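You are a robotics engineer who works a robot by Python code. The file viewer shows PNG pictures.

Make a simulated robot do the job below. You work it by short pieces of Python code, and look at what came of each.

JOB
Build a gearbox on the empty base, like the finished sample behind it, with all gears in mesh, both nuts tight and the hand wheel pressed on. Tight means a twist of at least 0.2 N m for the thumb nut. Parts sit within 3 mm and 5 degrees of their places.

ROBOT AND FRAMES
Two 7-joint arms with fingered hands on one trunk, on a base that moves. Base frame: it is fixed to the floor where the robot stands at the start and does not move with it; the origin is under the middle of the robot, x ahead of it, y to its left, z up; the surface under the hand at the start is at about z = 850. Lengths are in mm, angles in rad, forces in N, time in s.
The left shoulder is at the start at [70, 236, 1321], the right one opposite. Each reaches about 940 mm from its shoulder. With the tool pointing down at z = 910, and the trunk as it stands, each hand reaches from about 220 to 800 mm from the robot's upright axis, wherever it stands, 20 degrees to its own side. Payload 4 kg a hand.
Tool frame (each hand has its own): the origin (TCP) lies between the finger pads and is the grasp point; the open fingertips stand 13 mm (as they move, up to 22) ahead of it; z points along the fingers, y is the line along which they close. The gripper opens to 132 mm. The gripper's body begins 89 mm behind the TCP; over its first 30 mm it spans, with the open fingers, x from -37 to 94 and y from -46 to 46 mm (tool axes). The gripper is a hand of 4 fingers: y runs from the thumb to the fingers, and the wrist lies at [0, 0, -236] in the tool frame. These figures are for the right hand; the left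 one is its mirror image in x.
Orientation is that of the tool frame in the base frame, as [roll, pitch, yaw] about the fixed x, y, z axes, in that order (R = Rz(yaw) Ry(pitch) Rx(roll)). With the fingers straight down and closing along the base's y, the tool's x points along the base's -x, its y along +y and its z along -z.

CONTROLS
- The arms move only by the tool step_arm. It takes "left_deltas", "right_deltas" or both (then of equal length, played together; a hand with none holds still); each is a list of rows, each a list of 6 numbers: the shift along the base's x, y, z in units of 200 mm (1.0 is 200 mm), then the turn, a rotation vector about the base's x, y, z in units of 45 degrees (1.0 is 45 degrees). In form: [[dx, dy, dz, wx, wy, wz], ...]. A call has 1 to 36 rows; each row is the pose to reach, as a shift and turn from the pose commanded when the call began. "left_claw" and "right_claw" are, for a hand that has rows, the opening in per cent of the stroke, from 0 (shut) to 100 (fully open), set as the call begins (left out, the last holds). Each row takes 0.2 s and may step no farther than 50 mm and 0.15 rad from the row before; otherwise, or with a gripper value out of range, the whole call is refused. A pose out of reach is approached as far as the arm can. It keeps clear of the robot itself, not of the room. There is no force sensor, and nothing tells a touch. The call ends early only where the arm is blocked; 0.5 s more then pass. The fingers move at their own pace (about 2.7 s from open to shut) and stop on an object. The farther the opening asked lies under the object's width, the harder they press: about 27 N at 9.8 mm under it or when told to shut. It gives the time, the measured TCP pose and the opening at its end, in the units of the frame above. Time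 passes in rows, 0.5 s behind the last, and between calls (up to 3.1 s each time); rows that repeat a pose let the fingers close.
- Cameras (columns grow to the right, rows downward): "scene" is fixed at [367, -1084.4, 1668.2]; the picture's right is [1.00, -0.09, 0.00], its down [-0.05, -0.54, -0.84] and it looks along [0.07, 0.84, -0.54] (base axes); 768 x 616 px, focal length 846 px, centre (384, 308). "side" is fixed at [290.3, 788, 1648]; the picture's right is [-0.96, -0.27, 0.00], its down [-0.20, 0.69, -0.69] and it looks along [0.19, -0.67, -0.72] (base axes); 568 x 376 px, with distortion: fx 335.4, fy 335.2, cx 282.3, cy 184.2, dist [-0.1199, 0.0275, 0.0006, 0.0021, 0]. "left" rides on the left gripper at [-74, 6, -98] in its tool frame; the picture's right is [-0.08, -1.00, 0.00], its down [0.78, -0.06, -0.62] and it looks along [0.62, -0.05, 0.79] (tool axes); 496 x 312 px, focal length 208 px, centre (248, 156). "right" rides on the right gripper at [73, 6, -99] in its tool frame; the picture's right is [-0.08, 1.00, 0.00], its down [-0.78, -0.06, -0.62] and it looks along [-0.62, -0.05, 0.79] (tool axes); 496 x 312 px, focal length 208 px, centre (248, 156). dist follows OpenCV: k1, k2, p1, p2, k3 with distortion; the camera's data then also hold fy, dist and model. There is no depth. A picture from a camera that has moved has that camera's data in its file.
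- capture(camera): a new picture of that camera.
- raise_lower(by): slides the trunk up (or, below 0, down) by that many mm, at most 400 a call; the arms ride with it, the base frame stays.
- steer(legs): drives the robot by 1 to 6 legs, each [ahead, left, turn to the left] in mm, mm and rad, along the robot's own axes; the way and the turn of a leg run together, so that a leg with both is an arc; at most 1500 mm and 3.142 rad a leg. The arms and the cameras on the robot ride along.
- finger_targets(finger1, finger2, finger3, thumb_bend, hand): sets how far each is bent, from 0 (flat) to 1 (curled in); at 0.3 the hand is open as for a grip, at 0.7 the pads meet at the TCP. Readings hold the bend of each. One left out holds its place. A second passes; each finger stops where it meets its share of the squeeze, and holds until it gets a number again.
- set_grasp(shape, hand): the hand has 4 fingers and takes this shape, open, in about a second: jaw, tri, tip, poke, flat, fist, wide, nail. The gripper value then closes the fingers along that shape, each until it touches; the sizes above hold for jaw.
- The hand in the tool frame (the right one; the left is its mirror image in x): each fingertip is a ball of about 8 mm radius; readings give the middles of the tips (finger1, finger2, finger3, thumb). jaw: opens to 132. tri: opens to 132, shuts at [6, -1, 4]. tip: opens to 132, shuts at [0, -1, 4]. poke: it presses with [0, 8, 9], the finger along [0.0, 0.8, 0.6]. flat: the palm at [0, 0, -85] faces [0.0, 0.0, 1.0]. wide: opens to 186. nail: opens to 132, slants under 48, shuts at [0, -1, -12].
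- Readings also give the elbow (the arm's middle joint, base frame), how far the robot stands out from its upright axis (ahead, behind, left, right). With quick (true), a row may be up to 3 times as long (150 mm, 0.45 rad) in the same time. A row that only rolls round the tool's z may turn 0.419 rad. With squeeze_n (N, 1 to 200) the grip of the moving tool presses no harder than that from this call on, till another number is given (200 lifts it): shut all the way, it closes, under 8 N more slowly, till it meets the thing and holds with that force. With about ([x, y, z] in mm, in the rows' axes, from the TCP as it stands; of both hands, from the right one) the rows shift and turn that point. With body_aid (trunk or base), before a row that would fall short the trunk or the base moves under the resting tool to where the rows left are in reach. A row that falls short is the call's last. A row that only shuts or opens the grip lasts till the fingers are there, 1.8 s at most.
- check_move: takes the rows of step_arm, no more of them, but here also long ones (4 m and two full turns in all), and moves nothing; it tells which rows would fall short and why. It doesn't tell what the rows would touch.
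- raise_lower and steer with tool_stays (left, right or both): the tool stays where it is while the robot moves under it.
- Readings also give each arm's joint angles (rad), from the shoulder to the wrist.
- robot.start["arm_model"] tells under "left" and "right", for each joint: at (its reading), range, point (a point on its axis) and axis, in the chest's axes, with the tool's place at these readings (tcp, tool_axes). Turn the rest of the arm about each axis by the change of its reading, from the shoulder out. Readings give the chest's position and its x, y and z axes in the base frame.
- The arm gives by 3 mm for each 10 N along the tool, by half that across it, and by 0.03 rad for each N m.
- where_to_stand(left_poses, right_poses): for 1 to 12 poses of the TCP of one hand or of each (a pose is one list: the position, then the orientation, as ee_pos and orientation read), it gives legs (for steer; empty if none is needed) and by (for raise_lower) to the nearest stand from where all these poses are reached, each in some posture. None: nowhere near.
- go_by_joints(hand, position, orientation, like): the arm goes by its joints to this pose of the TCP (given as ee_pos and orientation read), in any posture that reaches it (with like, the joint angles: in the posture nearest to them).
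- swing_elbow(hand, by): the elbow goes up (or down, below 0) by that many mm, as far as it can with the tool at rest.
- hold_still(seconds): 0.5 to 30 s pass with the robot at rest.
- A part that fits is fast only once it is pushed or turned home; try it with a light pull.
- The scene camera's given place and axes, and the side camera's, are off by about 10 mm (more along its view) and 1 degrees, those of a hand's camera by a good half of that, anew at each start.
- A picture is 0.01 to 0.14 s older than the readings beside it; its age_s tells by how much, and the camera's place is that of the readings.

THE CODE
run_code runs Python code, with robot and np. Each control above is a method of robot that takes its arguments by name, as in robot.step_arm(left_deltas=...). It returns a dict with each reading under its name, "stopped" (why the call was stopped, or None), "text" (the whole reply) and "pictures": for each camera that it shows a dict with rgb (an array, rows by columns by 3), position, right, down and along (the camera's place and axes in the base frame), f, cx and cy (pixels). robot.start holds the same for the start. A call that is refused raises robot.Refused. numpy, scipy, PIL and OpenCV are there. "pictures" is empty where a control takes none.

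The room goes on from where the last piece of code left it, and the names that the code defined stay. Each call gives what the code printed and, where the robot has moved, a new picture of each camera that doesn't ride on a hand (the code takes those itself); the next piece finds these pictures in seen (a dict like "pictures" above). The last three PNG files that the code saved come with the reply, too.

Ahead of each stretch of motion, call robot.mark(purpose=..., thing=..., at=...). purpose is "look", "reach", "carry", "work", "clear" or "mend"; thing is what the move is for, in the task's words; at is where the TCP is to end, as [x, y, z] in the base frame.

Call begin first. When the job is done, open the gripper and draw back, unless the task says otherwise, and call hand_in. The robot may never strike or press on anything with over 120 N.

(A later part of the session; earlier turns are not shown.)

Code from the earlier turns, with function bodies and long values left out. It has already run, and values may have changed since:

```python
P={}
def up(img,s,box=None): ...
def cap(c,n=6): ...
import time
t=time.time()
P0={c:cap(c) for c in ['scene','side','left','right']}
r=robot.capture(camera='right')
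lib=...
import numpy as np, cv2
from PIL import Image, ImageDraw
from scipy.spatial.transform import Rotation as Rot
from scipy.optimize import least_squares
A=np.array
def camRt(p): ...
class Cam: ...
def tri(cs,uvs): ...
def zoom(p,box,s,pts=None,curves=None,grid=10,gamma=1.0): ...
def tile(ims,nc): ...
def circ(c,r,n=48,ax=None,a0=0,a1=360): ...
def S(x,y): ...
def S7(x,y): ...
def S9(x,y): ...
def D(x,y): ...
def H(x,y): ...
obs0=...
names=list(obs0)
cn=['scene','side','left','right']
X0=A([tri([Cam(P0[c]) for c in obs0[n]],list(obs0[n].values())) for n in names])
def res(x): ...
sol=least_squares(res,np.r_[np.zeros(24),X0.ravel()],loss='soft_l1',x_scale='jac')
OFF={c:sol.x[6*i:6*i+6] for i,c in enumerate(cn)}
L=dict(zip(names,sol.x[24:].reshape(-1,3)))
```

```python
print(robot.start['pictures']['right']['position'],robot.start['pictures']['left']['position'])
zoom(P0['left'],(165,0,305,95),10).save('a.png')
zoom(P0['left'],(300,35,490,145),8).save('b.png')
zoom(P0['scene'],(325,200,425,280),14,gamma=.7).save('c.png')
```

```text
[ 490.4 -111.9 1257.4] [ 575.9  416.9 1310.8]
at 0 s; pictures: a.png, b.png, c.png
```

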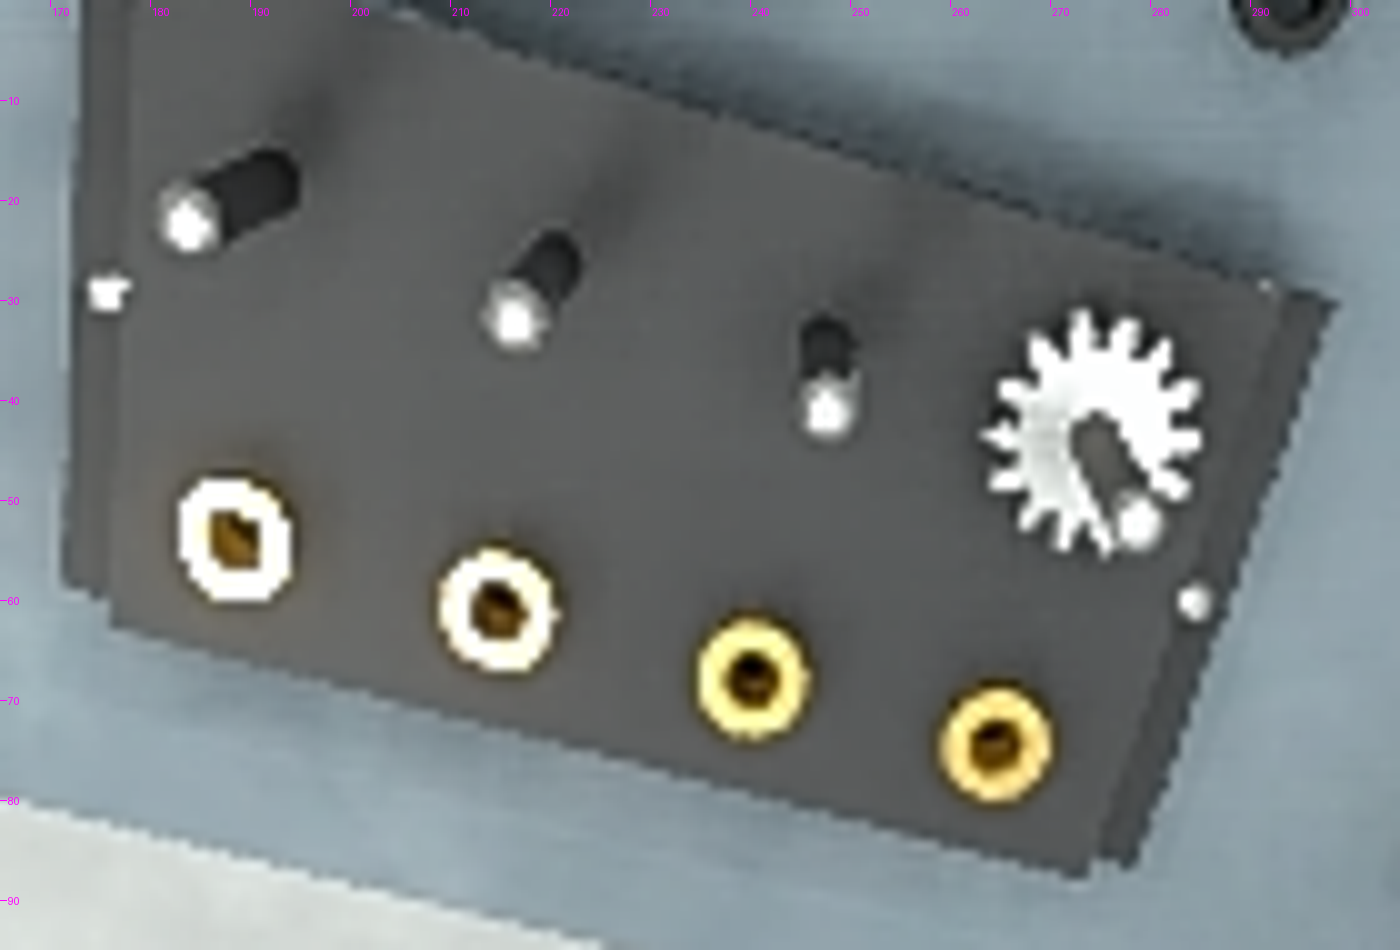

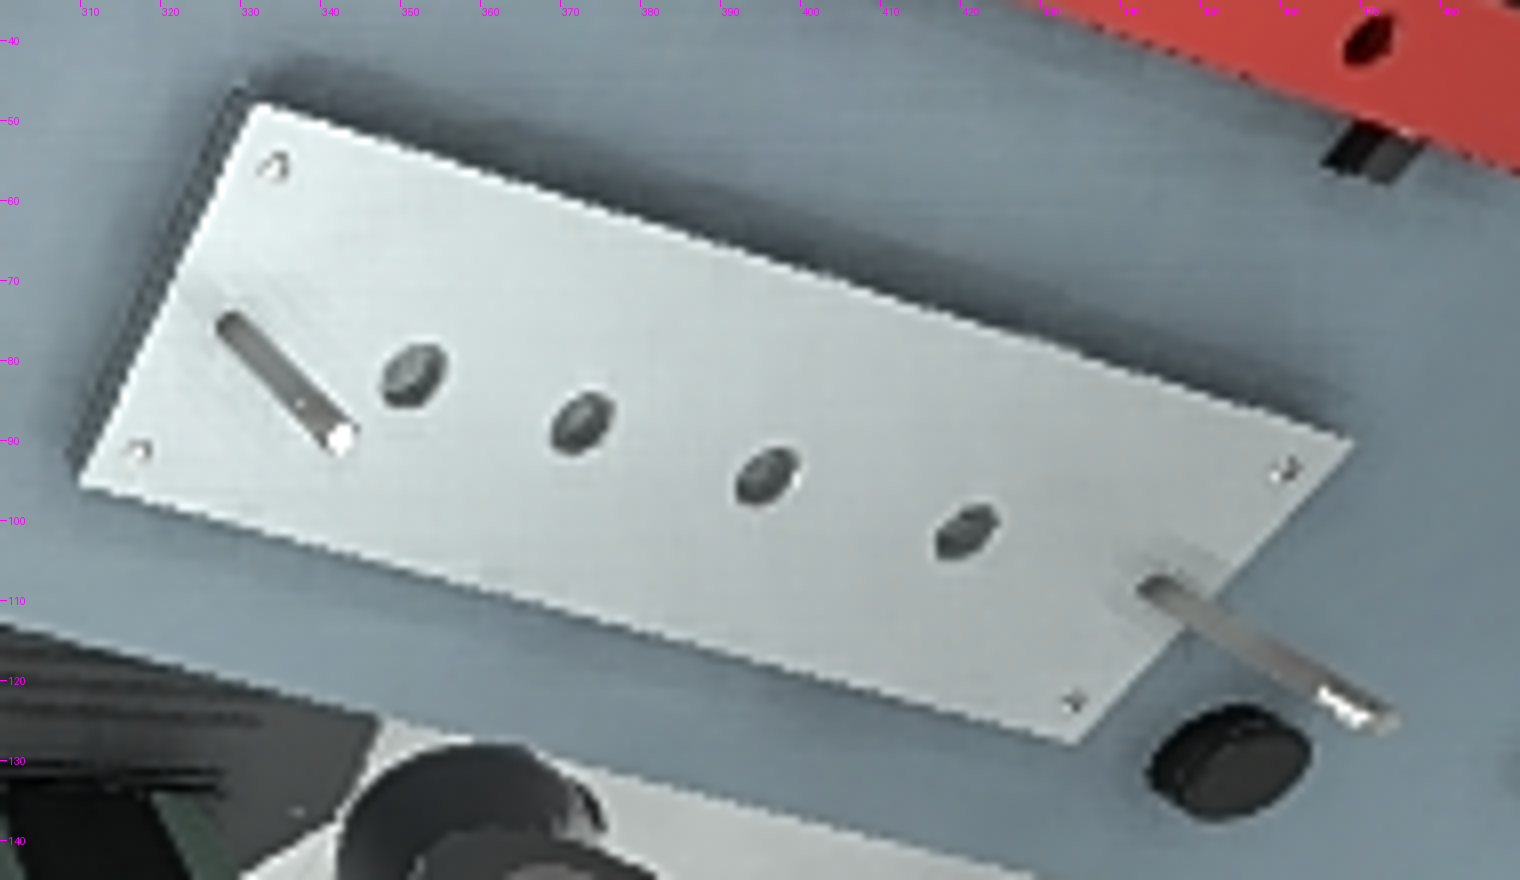

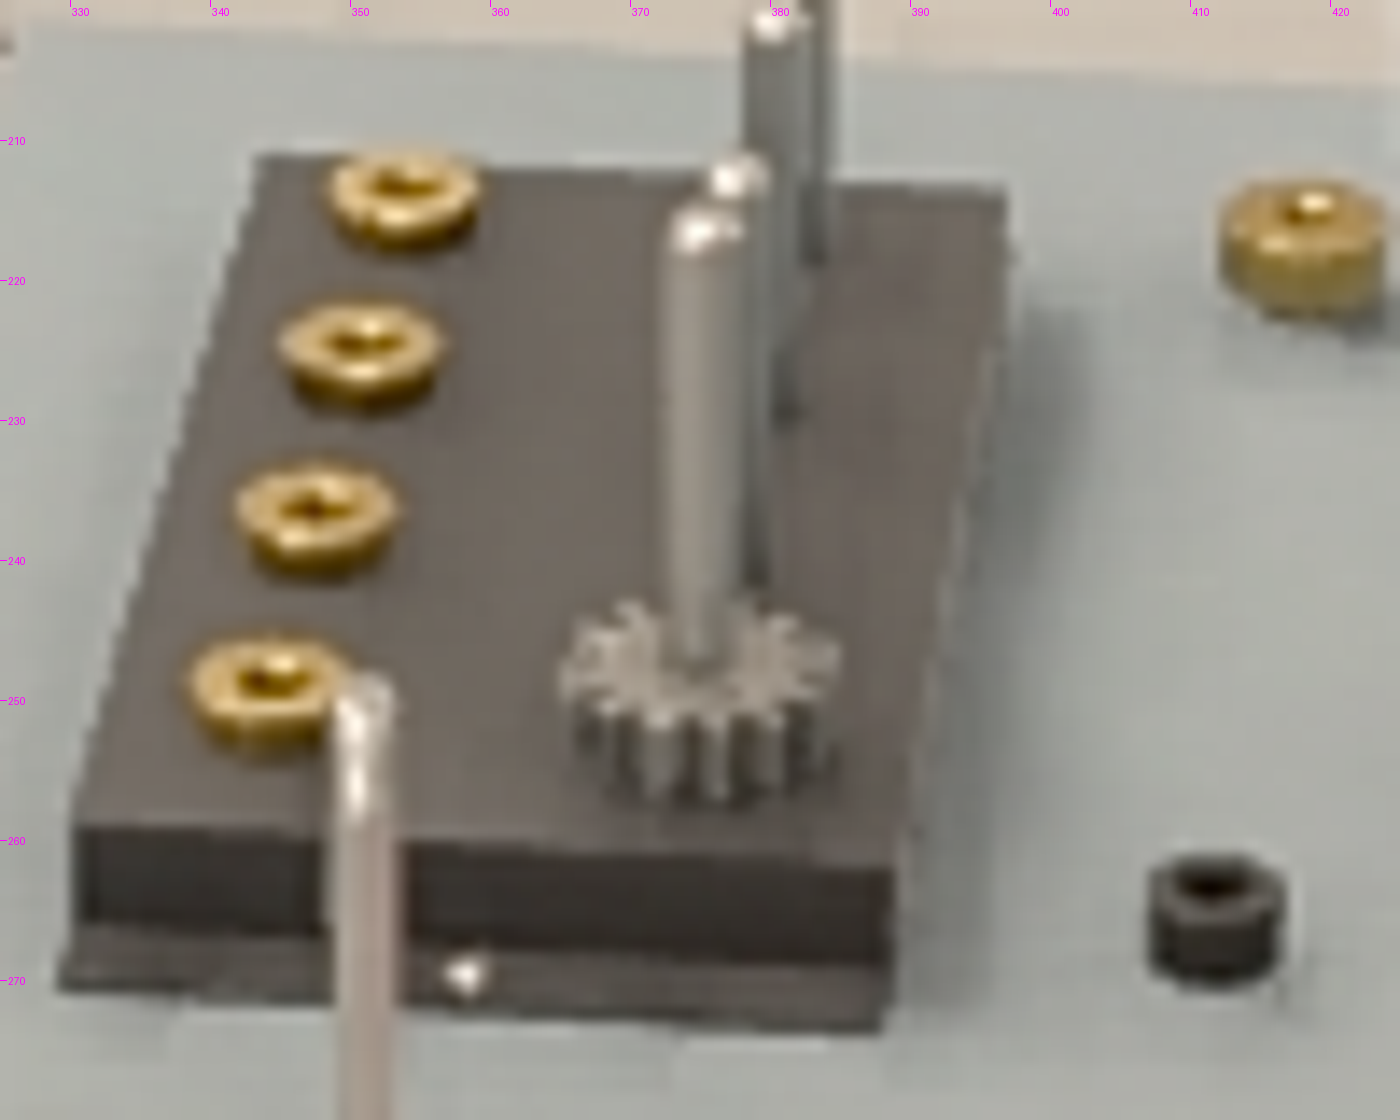

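```python
C0={c:Cam(P0[c],OFF[c]) for c in cn}
def T(**k): 
    X=tri([C0[c] for c in k],list(k.values())); return X.round(1),[np.round(C0[c].proj(X)-k[c],1).tolist() for c in k]
def Z(x,y): return (325+x/14,200+y/14)
def LZ(x,y): return (165+x/10,y/10)
print('rack NR top',T(scene=Z(75,825),left=LZ(1086,880),side=D(821,903)))
print('rack FR top',T(scene=Z(893,865),left=LZ(1280,289)))
print('rack NL top',T(scene=Z(258,153),left=LZ(110,626),side=D(612,1265)))
print('rack FL top',T(scene=Z(1005,189),side=D(405,1160)))
print('tab NR',T(scene=Z(57,985),left=LZ(1135,866)))
print('tab FR',T(scene=Z(885,1028),left=LZ(1338,301)))
print('pinion top',T(scene=Z(700,665),left=LZ(1094,432),side=D(641,870)))
print('shaft bottoms',T(left=LZ(828,338),side=D(593,964)),T(left=LZ(555,258),side=D(540,1047)),T(left=LZ(270,180),side=D(482,1137)))
def size(c,X,px): return px*((X-C0[c].t)@C0[c].R[:,2])/C0[c].fx
print('flange',size('scene',L['b1'],160/14),size('left',L['b2'],11.2))
print('pinion',size('scene',L['s1']-[0,0,65],280/14),'shaft',size('scene',L['s1'],78/14),'stud',size('scene',L['studL'],62/14))
print('orange',size('scene',L['orange']-[0,0,10],256/3.5),'hub',size('scene',L['orange'],75/3.5))
print('post',size('scene',L['postR'],51/3.5),'nut',size('scene',L['nutR'],66/3.5),'wheel',size('scene',L['wheel'],87/3.5),'spL',size('scene',L['spL'],52/3.5),'hole',size('scene',L['h4'],36/3.5))
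zoom(P0['scene'],(260,380,460,515),7,gamma=.7).save('a.png')
zoom(P0['scene'],(425,420,565,545),9,gamma=.8).save('b.png')
zoom(P0['right'],(95,0,245,130),9).save('c.png')
```

```text
rack NR top (array([405.6, 341. , 860.7]), [[-1.3, 0.2], [0.4, 0.4], [-1.3, 0.0]])
rack FR top (array([520.7, 322.3, 860.5]), [[0.1, 0.0], [-0.0, 0.2]])
rack NL top (array([445. , 550.5, 859.7]), [[0.1, 0.1], [-0.2, 0.0], [0.1, -0.1]])
rack FL top (array([558.1, 531.5, 859.2]), [[-0.2, 0.1], [-0.2, -0.1]])
tab NR (array([404.3, 328.3, 843. ]), [[-0.2, -0.1], [0.1, -0.2]])
tab FR (array([517.9, 307. , 843.6]), [[-0.1, -0.0], [0.0, -0.1]])
pinion top (array([496.8, 355.3, 875.1]), [[0.2, -0.1], [0.1, 0.2], [0.0, 0.1]])
shaft bottoms (array([506.7, 406.5, 859.2]), [[0.0, 0.0], [-0.0, 0.0]]) (array([516.2, 458.1, 860.1]), [[0.0, 0.1], [-0.0, 0.0]]) (array([525.4, 510.1, 860.8]), [[-0.2, -0.3], [0.3, -0.1]])
flange 22.4748826201016 22.976583117223985
pinion 39.11802332701825 shaft 10.665383143532969 stud 7.893756501271556
orange 96.13822712262757 hub 28.02834800392107
post 20.42104330444425 nut 27.116279078477646 wheel 36.138914272227886 spL 19.76852316047068 hole 16.461025322650052
at 0 s; pictures: a.png, b.png, c.png
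```

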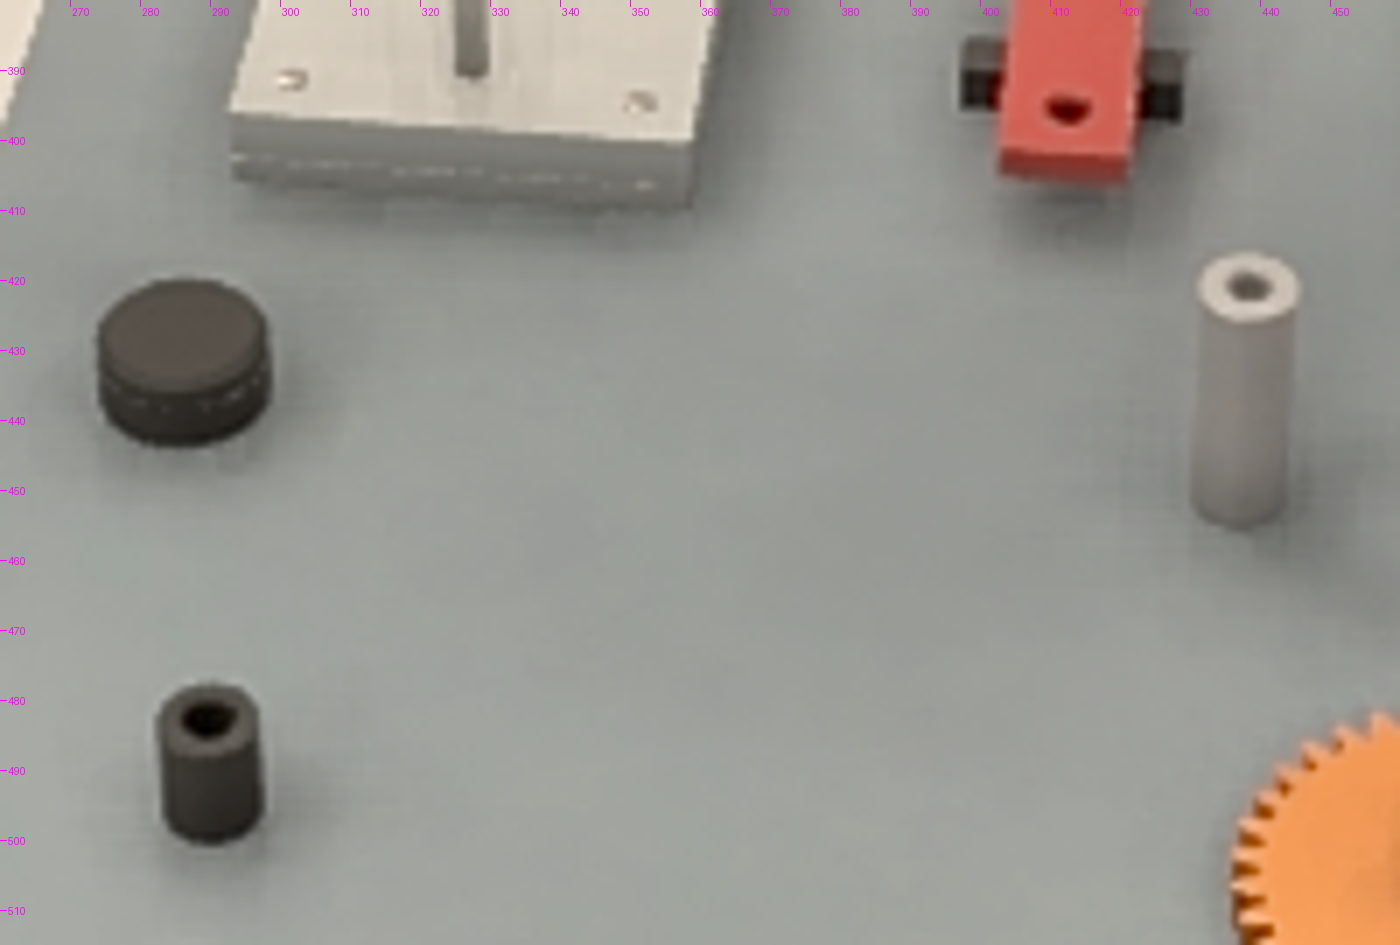

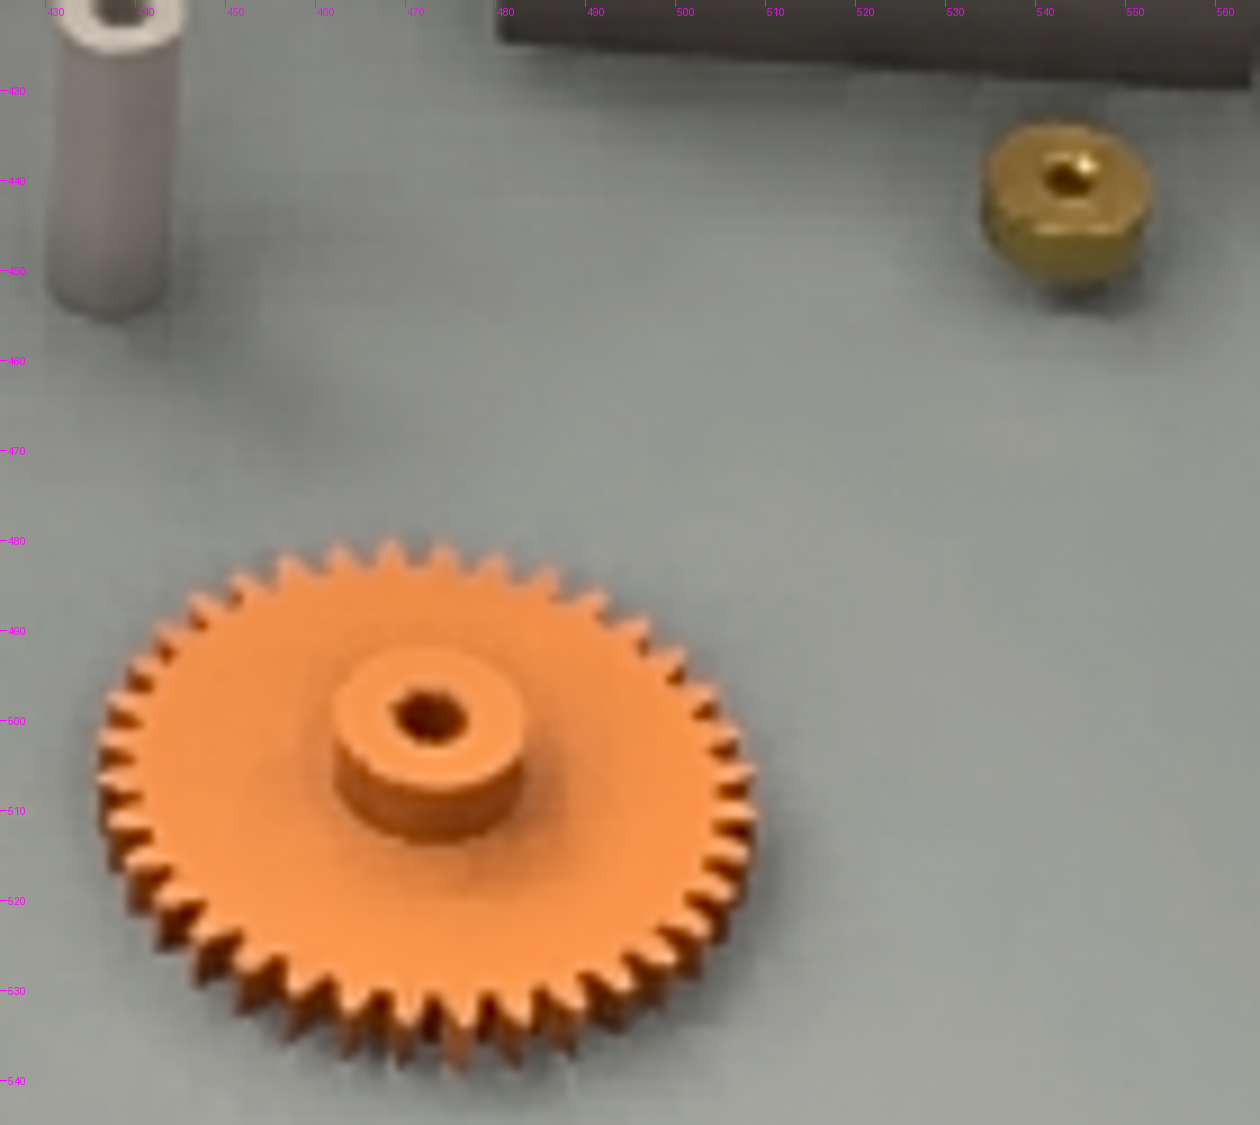

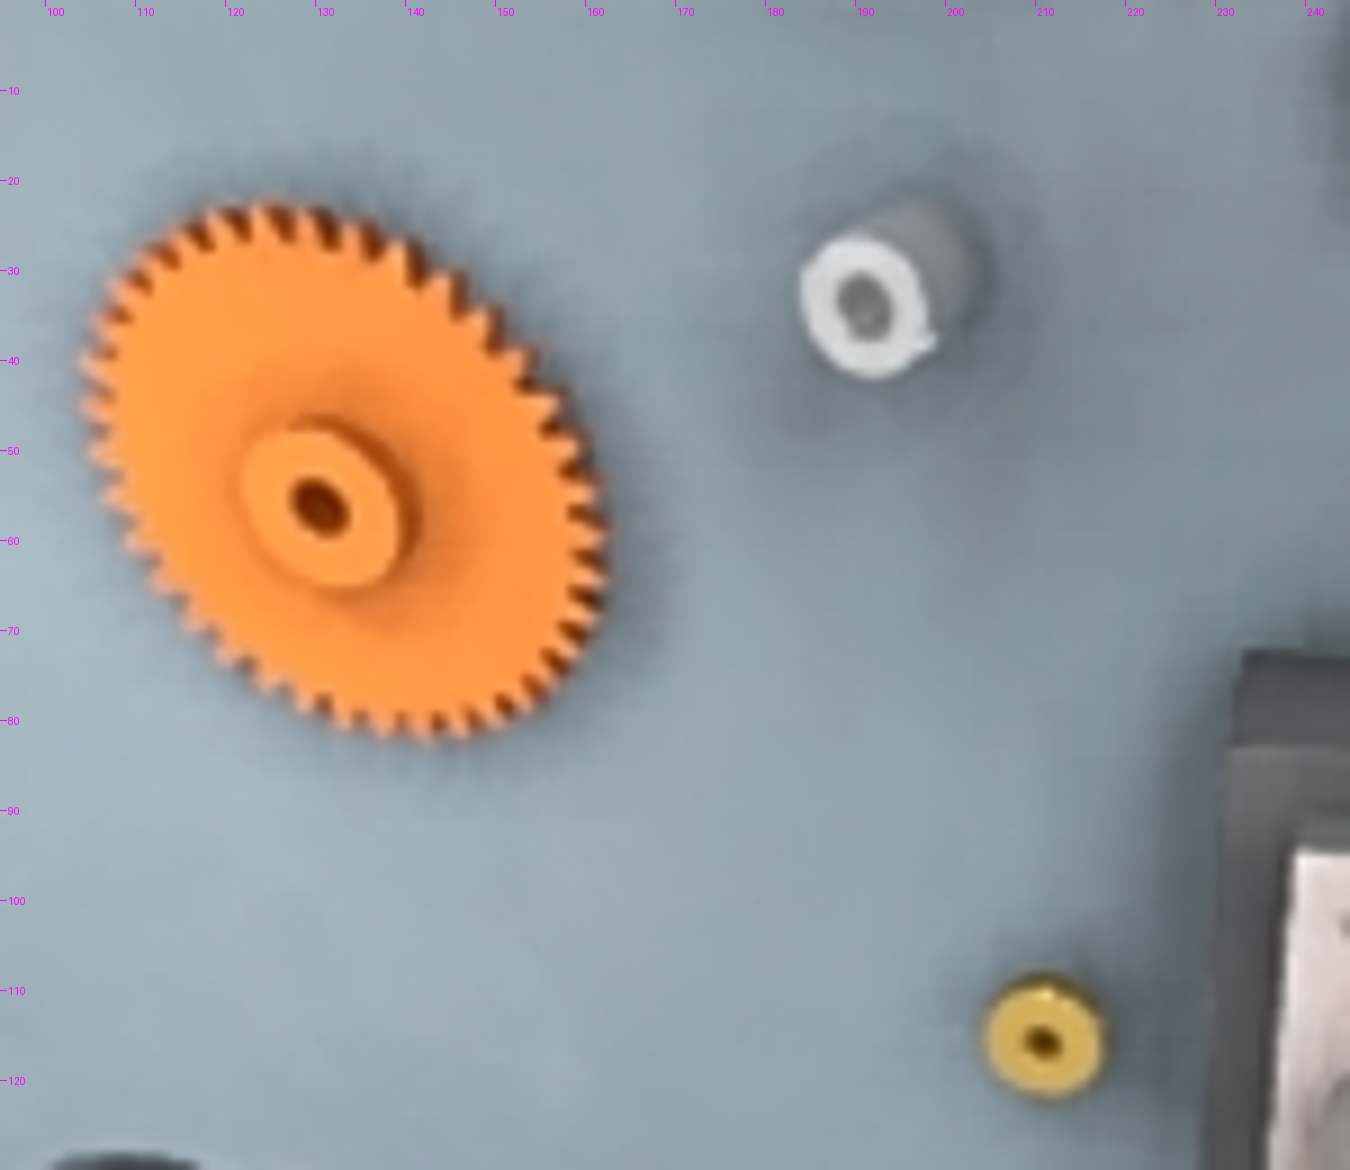

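```python
lib2=r'''
from scipy.spatial.transform import Slerp
def Rdown(deg,tx=0,ty=0):
    a=np.radians(deg); y=A([np.cos(a),np.sin(a),0]); z=A([0,0,-1.]); x=np.cross(y,z)
    return np.stack([x,y,z],1)@Rot.from_rotvec(np.radians([tx,ty,0])).as_matrix()
def Rof(o): return Rot.from_euler('xyz',o).as_matrix()
def ang(R1,R2): return np.linalg.norm(Rot.from_matrix(R2@R1.T).as_rotvec())
def upd(r):
    global RD
    if 'left_ee_pos' in r:
        RD=r; LOG.append({k:v for k,v in r.items() if k not in('pictures','text')})
def pose(h): return A(RD[h+'_ee_pos'],float),Rof(RD[h+'_orientation'])
def show(h):
    p,R=pose(h); 
    print('t',RD['time'],h,p,'cmd',CMD[h][0].round(2),'err',(p-CMD[h][0]).round(1),'rot err',Rot.from_matrix(R@CMD[h][1].T).as_rotvec().round(4),'gap',RD[h+'_finger_gap'],'stop',RD.get('stopped'))
    print('   tips',np.round(RD[h+'_fingertips'],1).tolist(),'bend',RD[h+'_bend'],'q',RD[h+'_joint angles'])
def seg(p0,R0,p1,R1,step=45,rstep=0.14,n=None):
    p0=A(p0,float);p1=A(p1,float)
    if n is None: n=int(max(1,np.ceil(np.linalg.norm(p1-p0)/step-1e-6),np.ceil(ang(R0,R1)/rstep-1e-6)))
    w=Rot.from_matrix(R1@R0.T).as_rotvec()
    return [(p0+(p1-p0)*k/n,Rot.from_rotvec(w*k/n).as_matrix()@R0) for k in range(1,n+1)]
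def curve(pts,R0,R1,rad=40,step=45,rstep=0.14,turn=(0,1),end=14,start=25):
    # polyline with rounded corners; eased at both ends; the turn is spread over part of the way
    pts=[A(p,float) for p in pts]; D=[pts[0]]
    for i in range(1,len(pts)-1):
        a,b,c=pts[i-1],pts[i],pts[i+1]; l1=np.linalg.norm(b-a); l2=np.linalg.norm(c-b)
        r_=rad[i-1] if np.ndim(rad) else rad
        r1=min(r_,l1*(.5 if i>1 else 1)); r2=min(r_,l2*(.5 if i<len(pts)-2 else 1))
        u=b+(a-b)/l1*r1; v=b+(c-b)/l2*r2
        for t in np.linspace(0,1,20): D.append((1-t)**2*u+2*t*(1-t)*b+t*t*v)
    D.append(pts[-1]); D=A(D); s=np.r_[0,np.cumsum(np.linalg.norm(np.diff(D,axis=0),axis=1))]; Lt=s[-1]
    w=Rot.from_matrix(R1@R0.T).as_rotvec(); W=np.linalg.norm(w)
    g=np.linspace(0,Lt,2001); f=np.clip((g/Lt-turn[0])/(turn[1]-turn[0]),0,1)
    v=np.minimum(step,np.minimum(start+.7*g,end+.7*(Lt-g)))
    dt=np.maximum(np.diff(g)/((v[1:]+v[:-1])/2),np.diff(f)*W/rstep); T_=np.r_[0,np.cumsum(dt)]
    n=int(np.ceil(T_[-1])); out=[]
    for k in range(1,n+1):
        gk=np.interp(T_[-1]*k/n,T_,g)
        out.append((A([np.interp(gk,s,D[:,j]) for j in range(3)]),Rot.from_rotvec(w*np.interp(gk,g,f)).as_matrix()@R0))
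    return out
def rows(h,path):
    p0,R0=CMD[h]; out=[]; prev=np.zeros(3)
    for p,R in path:
        w=Rot.from_matrix(R@R0.T).as_rotvec(); nw=np.linalg.norm(w)
        if nw>1e-6:
            alt=w-w/nw*2*np.pi
            if np.linalg.norm(alt-prev)<np.linalg.norm(w-prev): w=alt
        prev=w
        out.append([float(v) for v in np.r_[(p-p0)/200,w/(np.pi/4)]])
    return out
def play(claw={},**kw):
    paths={h:kw.pop(h) for h in('left','right') if h in kw}
    n=max(len(p) for p in paths.values())
    for h in paths: paths[h]=list(paths[h])+[paths[h][-1]]*(n-len(paths[h]))
    nc=int(np.ceil(n/36)); m=int(np.ceil(n/nc))
    for i in range(0,n,m):
        a=dict(kw)
        for h in paths:
            a[h+'_deltas']=rows(h,paths[h][i:i+m])
            if h in claw and i==0: a[h+'_claw']=float(claw[h])
        r=robot.step_arm(**a); upd(r)
        for h in paths: CMD[h]=(paths[h][i:i+m][-1][0].copy(),paths[h][i:i+m][-1][1].copy())
        if r.get('stopped'): print('STOPPED',r['text']); break
    return r
def go(h,path,mm=None,**kw):
    r=play(claw={} if mm is None else {h:np.clip(mm/1.32,0,100)},**{h:path},**kw); show(h); return r
def line(h,p,R=None,**k): return seg(*CMD[h],p,CMD[h][1] if R is None else R,**k)
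def rel(h,d,R=None,**k): return line(h,CMD[h][0]+A(d,float),R,**k)
def stay(h,n=1): return [CMD[h]]*n
def mark(purpose,thing,at): robot.mark(purpose=purpose,thing=thing,at=[float(round(v,1)) for v in at])
def chk(h,path):
    r=robot.check_move(**{h+'_deltas':rows(h,path)}); return r['text']
def snap(name,cams,n=3):
    V[name]={c:cap(c,n) for c in cams}; V[name]['rd']=LOG[-1]; return V[name]
'''
open('lib2.py','w').write(lib2); exec(lib2)
LOG=[]; upd(robot.start); CMD={h:(pose(h)[0],Rdown(90)) for h in('left','right')}
V={'v0':dict(P0,rd=LOG[-1])}
for yaw in [80,135,170]:
    pth=[(A([437,367,880.]),Rdown(yaw)),(A([466,521,880.]),Rdown(yaw)),(A([432,174,880.]),Rdown(yaw)),(A([399,-4,875.]),Rdown(yaw))]
    print(yaw,chk('left',pth))
```

```text
80 left hand would fall short: row 3, 4 (row 3: joint 1, 2 at its end (1 is at the shoulder); short by 84.0 mm and 0.0 rad; another posture of the arm reaches the last pose; with body_aid the robot looks for a place from which the rows are in reach)
left fingertips at the last pose, as now bent (base frame): [[433.0, 63.0, 871.0], [411.0, 67.0, 871.0], [388.0, 71.0, 871.0], [385.0, -81.0, 872.0]]
135 left hand would fall short: row 3, 4 (row 3: joint 1, 2 at its end (1 is at the shoulder); short by 84.0 mm and 0.0 rad; another posture of the arm reaches the last pose; with body_aid the robot looks for a place from which the rows are in reach)
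left fingertips at the last pose, as now bent (base frame): [[362.0, 62.0, 871.0], [345.0, 46.0, 871.0], [329.0, 30.0, 871.0], [452.0, -60.0, 872.0]]
170 left hand would fall short: row 3, 4 (row 3: joint 1, 2 at its end (1 is at the shoulder); short by 83.0 mm and 0.0 rad; another posture of the arm reaches the last pose; with body_aid the robot looks for a place from which the rows are in reach)
left fingertips at the last pose, as now bent (base frame): [[329.0, 29.0, 871.0], [325.0, 7.0, 871.0], [321.0, -16.0, 871.0], [473.0, -19.0, 872.0]]
at 0 s; pictures: scene, side
```

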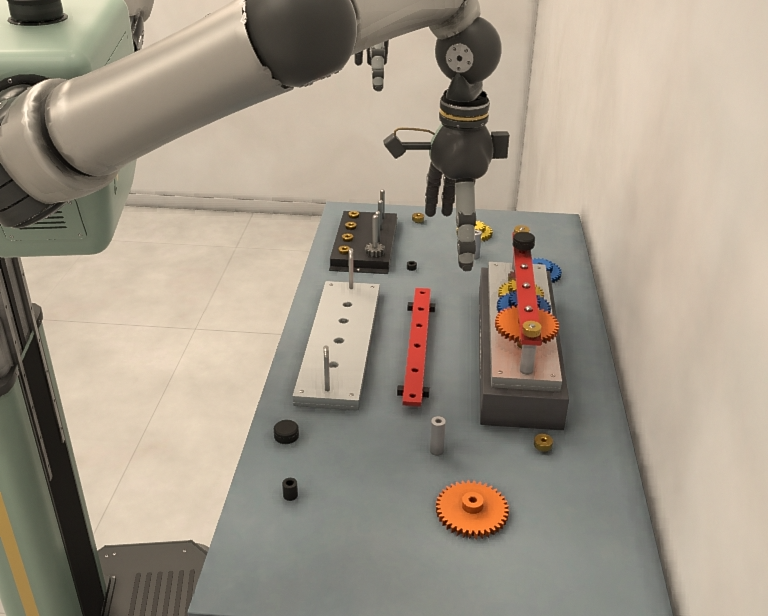

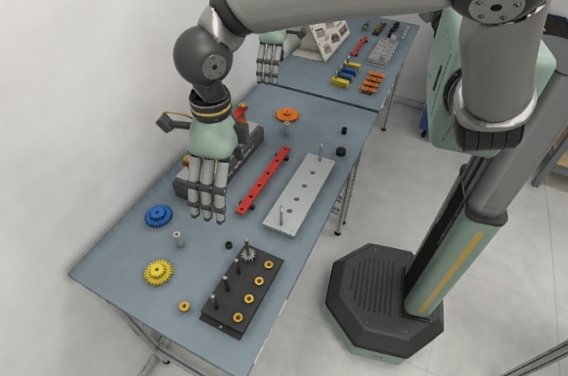

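```python
AM=robot.start['arm_model']
def fk(h,q,chest=None):
    m=AM[h]; R=np.eye(3); t=np.zeros(3); pts=[]
    for i in range(7):
        a=A(m['axis'][i]); a=a/np.linalg.norm(a); p=A(m['point'][i]); pts.append(R@p+t)
        Ri=Rot.from_rotvec(a*(q[i]-m['at'][i])).as_matrix()
        t=R@(p-Ri@p)+t; R=R@Ri
    c=A(RD['chest position']) if chest is None else A(chest); CA=A(RD['chest axes']).T
    return CA@(R@A(m['tcp'])+t)+c, CA@R@A(m['tool_axes']).T, A(pts)@CA.T+c
def ik(h,p,R,q0,chest=None,wq=0.02):
    rg=A(AM[h]['range']); mid=rg.mean(1); hw=(rg[:,1]-rg[:,0])/2
    def f(q):
        P_,R_,_=fk(h,q,chest); return np.r_[(P_-p)/10,Rot.from_matrix(R_@R.T).as_rotvec()*30,0.3*((q-mid)/hw)**3]
    s=least_squares(f,np.clip(q0,rg[:,0]+1e-3,rg[:,1]-1e-3),bounds=(rg[:,0],rg[:,1]))
    return s.x,np.linalg.norm(s.fun[:6]),np.min(np.minimum(s.x-rg[:,0],rg[:,1]-s.x))
print(fk('left',RD['left_joint angles'])[:2],fk('right',RD['right_joint angles'])[0])
rng=np.random.default_rng(0)
for p in ([437,367,880.],[399,-4,875.]):
  sols=[]
  for k in range(25):
    rg=A(AM['left']['range']); q,e,mg=ik('left',A(p),Rdown(170),rng.uniform(rg[:,0],rg[:,1]))
    if e<0.2 and not any(np.linalg.norm(q-s)<.2 for s in sols): sols.append(q); print(p,q,round(mg,2),fk('left',q)[2][3].round())
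```

```text
(array([ 498.064,  409.686, 1215.057]), array([[-1.   , -0.001,  0.003],
       [-0.001,  1.   , -0.   ],
       [-0.003, -0.   , -1.   ]])) [ 560.104 -117.449 1161.463]
[437, 367, 880.0] [ 1.864 -0.244  2.409  1.951  0.764  0.013 -0.191] 0.16 [ 405.  173. 1397.]
[437, 367, 880.0] [-1.078  2.304  0.364  1.956 -0.698  0.031 -0.817] 0.07 [ 297.  487. 1408.]
[437, 367, 880.0] [ 1.518  1.141 -1.925  1.904 -1.195 -0.15  -1.006] 0.27 [ 242.  540. 1300.]
[399, -4, 875.0] [ 1.615  0.103 -2.059  1.844 -1.091 -0.083 -0.036] 0.37 [ 419.  244. 1321.]
at 0 s; pictures: none, as the robot has not moved
```

```python
tgt=A([437,367,1050.]); Rt=Rdown(125)
q,e,mg=ik('left',tgt,Rt,[1.6,1.0,-1.9,1.9,-1.2,0,-1.5]); print(q,e,mg,fk('left',q)[2][3])
mark('reach','first bushing',[437,367,875])
r=robot.set_grasp(shape='tip',hand='left'); upd(r); print(r['text'])
r=robot.go_by_joints(hand='left',position=tgt.tolist(),orientation=Rot.from_matrix(Rt).as_euler('xyz').tolist(),like=q.tolist()); upd(r); print(r['text'])
CMD['left']=(tgt,Rt); show('left')
v=snap('v1',['scene','side','left'])
zoom(v['left'],(0,0,496,312),3,grid=20).save('a.png')
```

```text
[ 2.238  1.133 -2.26   2.078 -1.38   0.198 -1.662] 0.0045112804306034725 0.08642878226193207 [ 216.139  540.412 1409.221]
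time: 0.9
left_ee_pos: [501.8, 411.4, 1213.5]
left_orientation: [-3.14, -0.001, 3.141]
left_finger_gap: 132.0
left_shape: tip
left_bend: [0.03, 0.3, 0.03, 0.25]
left_fingertips: [[-23.5, 99.5, -9.6], [0.1, 74.1, 5.2], [23.6, 100.0, -10.1], [0.1, -75.5, 3.0]]
left_joint angles: [-0.335, 2.555, 0.187, 1.765, -0.991, 0.817, -2.416]
left_elbow: [195.8, 421.9, 1588.2]
right_ee_pos: [564.0, -116.7, 1161.1]
right_orientation: [-3.139, -0.001, 3.141]
right_finger_gap: 131.9
right_shape: jaw
right_bend: [0.3, 0.3, 0.3, 0.3]
right_fingertips: [[23.0, 74.4, 5.4], [0.3, 73.7, 4.5], [-23.1, 72.9, 5.0], [0.7, -75.3, 4.9]]
right_joint angles: [2.096, 0.365, -1.904, 1.532, -1.463, 0.49, 1.11]
right_elbow: [365.1, -331.8, 1477.4]
trunk travel left (down, up): [-800.0, 140.0]
robot x, y, heading: [-1.1, -0.6, 0.0]
stands out: [616.0, 288.0, 522.0, 408.0]
chest position: [5.4, 1.7, 1319.9]
chest axes: [[1.0, 0.0, -0.0036], [0.0, 1.0, -0.0009], [0.0036, 0.0009, 1.0]]
time: 7.5
left_ee_pos: [437.4, 367.5, 1050.5]
left_orientation: [3.141, -0.004, -2.53]
left_finger_gap: 132.0
left_shape: tip
left_bend: [0.01, 0.3, 0.01, 0.3]
left_fingertips: [[-22.9, 101.7, -10.8], [0.1, 74.1, 5.2], [23.0, 101.7, -11.1], [0.9, -75.5, 4.4]]
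left_joint angles: [2.171, 1.161, -2.168, 2.086, -1.428, 0.18, -1.662]
left_elbow: [214.5, 544.7, 1398.5]
right_ee_pos: [563.7, -116.6, 1160.9]
right_orientation: [-3.139, -0.001, 3.141]
right_finger_gap: 131.9
right_shape: jaw
right_bend: [0.3, 0.3, 0.3, 0.3]
right_fingertips: [[23.0, 74.4, 5.4], [0.3, 73.7, 4.5], [-23.1, 72.9, 5.0], [0.7, -75.3, 4.9]]
right_joint angles: [2.1, 0.367, -1.913, 1.536, -1.454, 0.492, 1.115]
right_elbow: [365.1, -332.7, 1483.7]
trunk travel left (down, up): [-800.0, 140.0]
robot x, y, heading: [-1.1, -0.6, 0.0]
stands out: [616.0, 288.0, 625.0, 408.0]
chest position: [4.7, 1.8, 1321.9]
chest axes: [[1.0, 0.0, -0.0035], [0.0, 1.0, -0.0011], [0.0035, 0.0011, 1.0]]
t 7.5 left [ 437.4  367.5 1050.5] cmd [ 437.  367. 1050.] err [0.4 0.5 0.5] rot err [-0.002  0.004  0.001] gap 132.0 stop None
   tips [[-22.9, 101.7, -10.8], [0.1, 74.1, 5.2], [23.0, 101.7, -11.1], [0.9, -75.5, 4.4]] bend [0.01, 0.3, 0.01, 0.3] q [2.171, 1.161, -2.168, 2.086, -1.428, 0.18, -1.662]
at 8 s; pictures: scene, side, a.png
```

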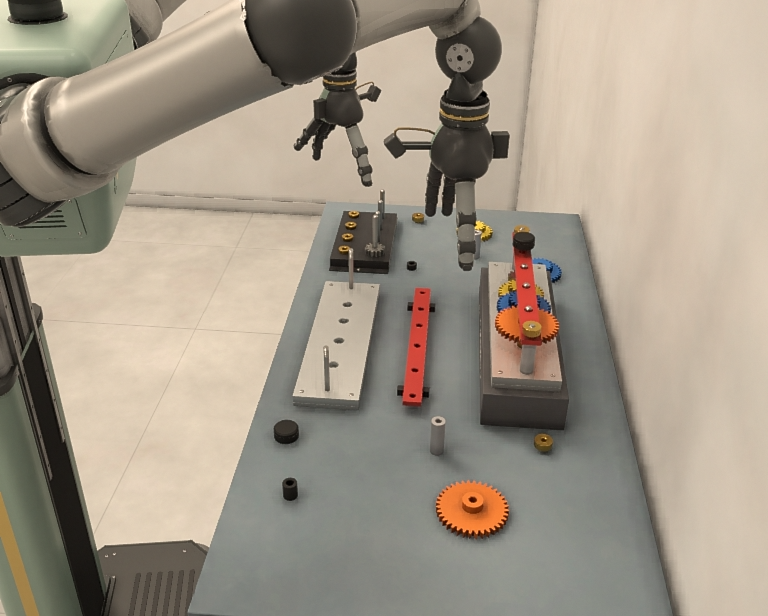

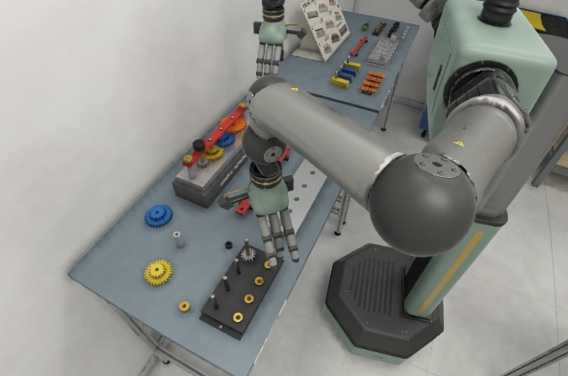

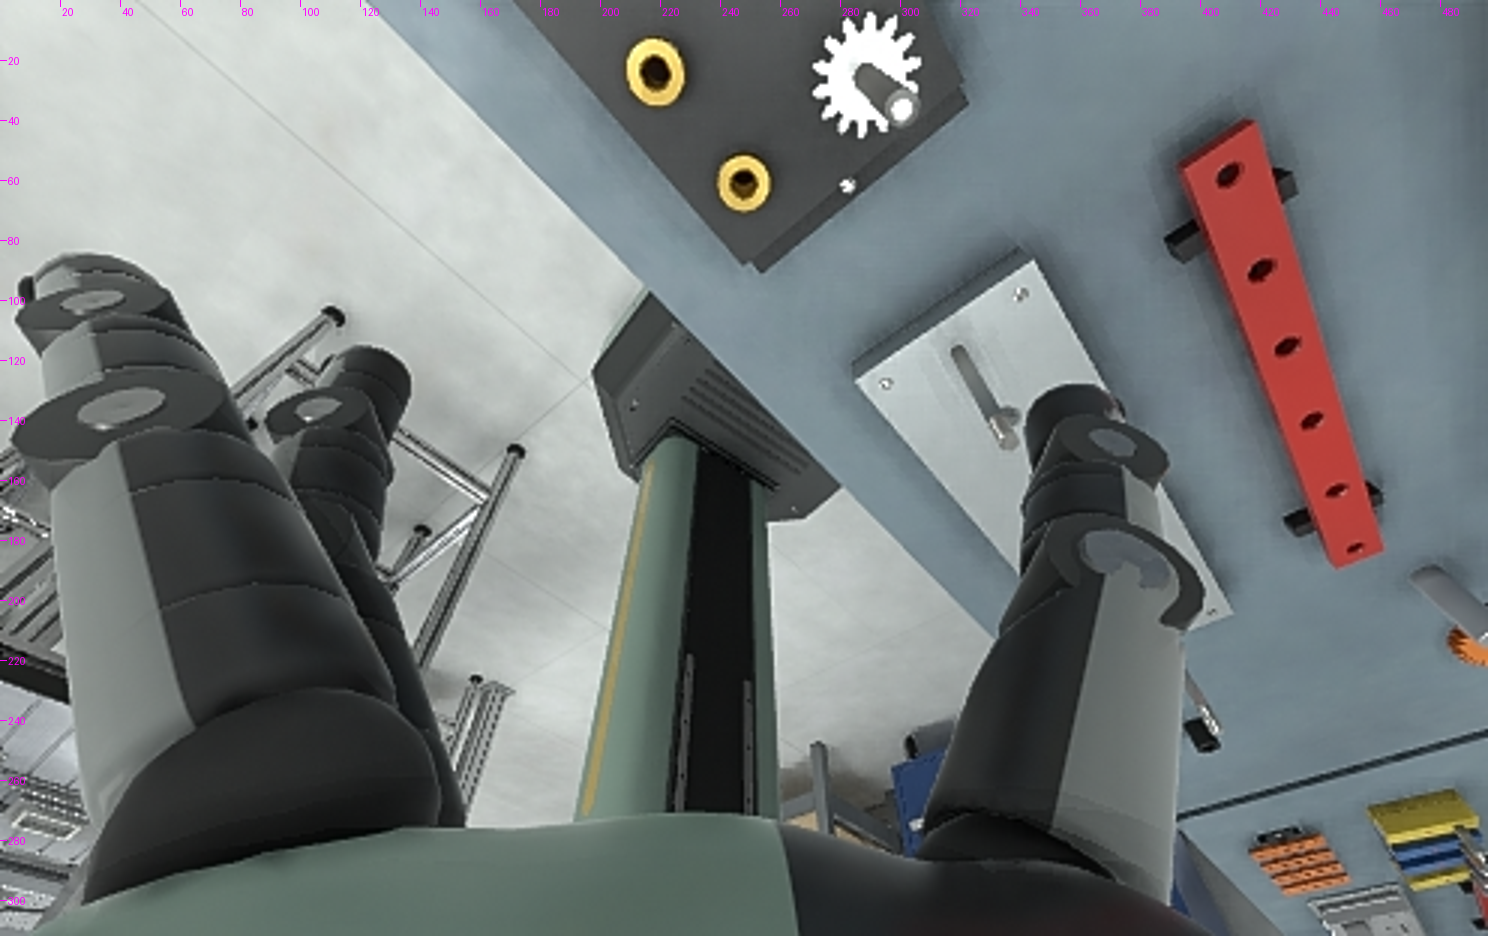

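```python
def camtool(v,h):
    R,t=camRt(v[h]); p=A(v['rd'][h+'_ee_pos']); Rh=Rof(v['rd'][h+'_orientation']); return Rh.T@(t-p),Rh.T@R
for k in V: print(k,*camtool(V[k],'left'))
print(camtool(V['v0'],'right'))
V['v1']['side']=cap('side',10)
zoom(V['v1']['side'],(165,100,265,215),12,gamma=.8).save('a.png')
zoom(V['v1']['scene'],(280,60,410,200),9,gamma=.7).save('b.png')
zoom(V['v1']['left'],(195,0,335,100),10).save('c.png')
```

```text
v0 [-74.397   5.686 -97.203] [[-0.079  0.784  0.616]
 [-0.997 -0.06  -0.05 ]
 [-0.002 -0.618  0.786]]
v1 [-72.015   6.811 -96.785] [[-0.077  0.785  0.614]
 [-0.997 -0.061 -0.047]
 [ 0.001 -0.616  0.788]]
(array([ 73.4  ,   4.606, -96.639]), array([[-0.077, -0.785, -0.615],
       [ 0.997, -0.061, -0.046],
       [-0.001, -0.616,  0.787]]))
at 8 s; pictures: a.png, b.png, c.png
```

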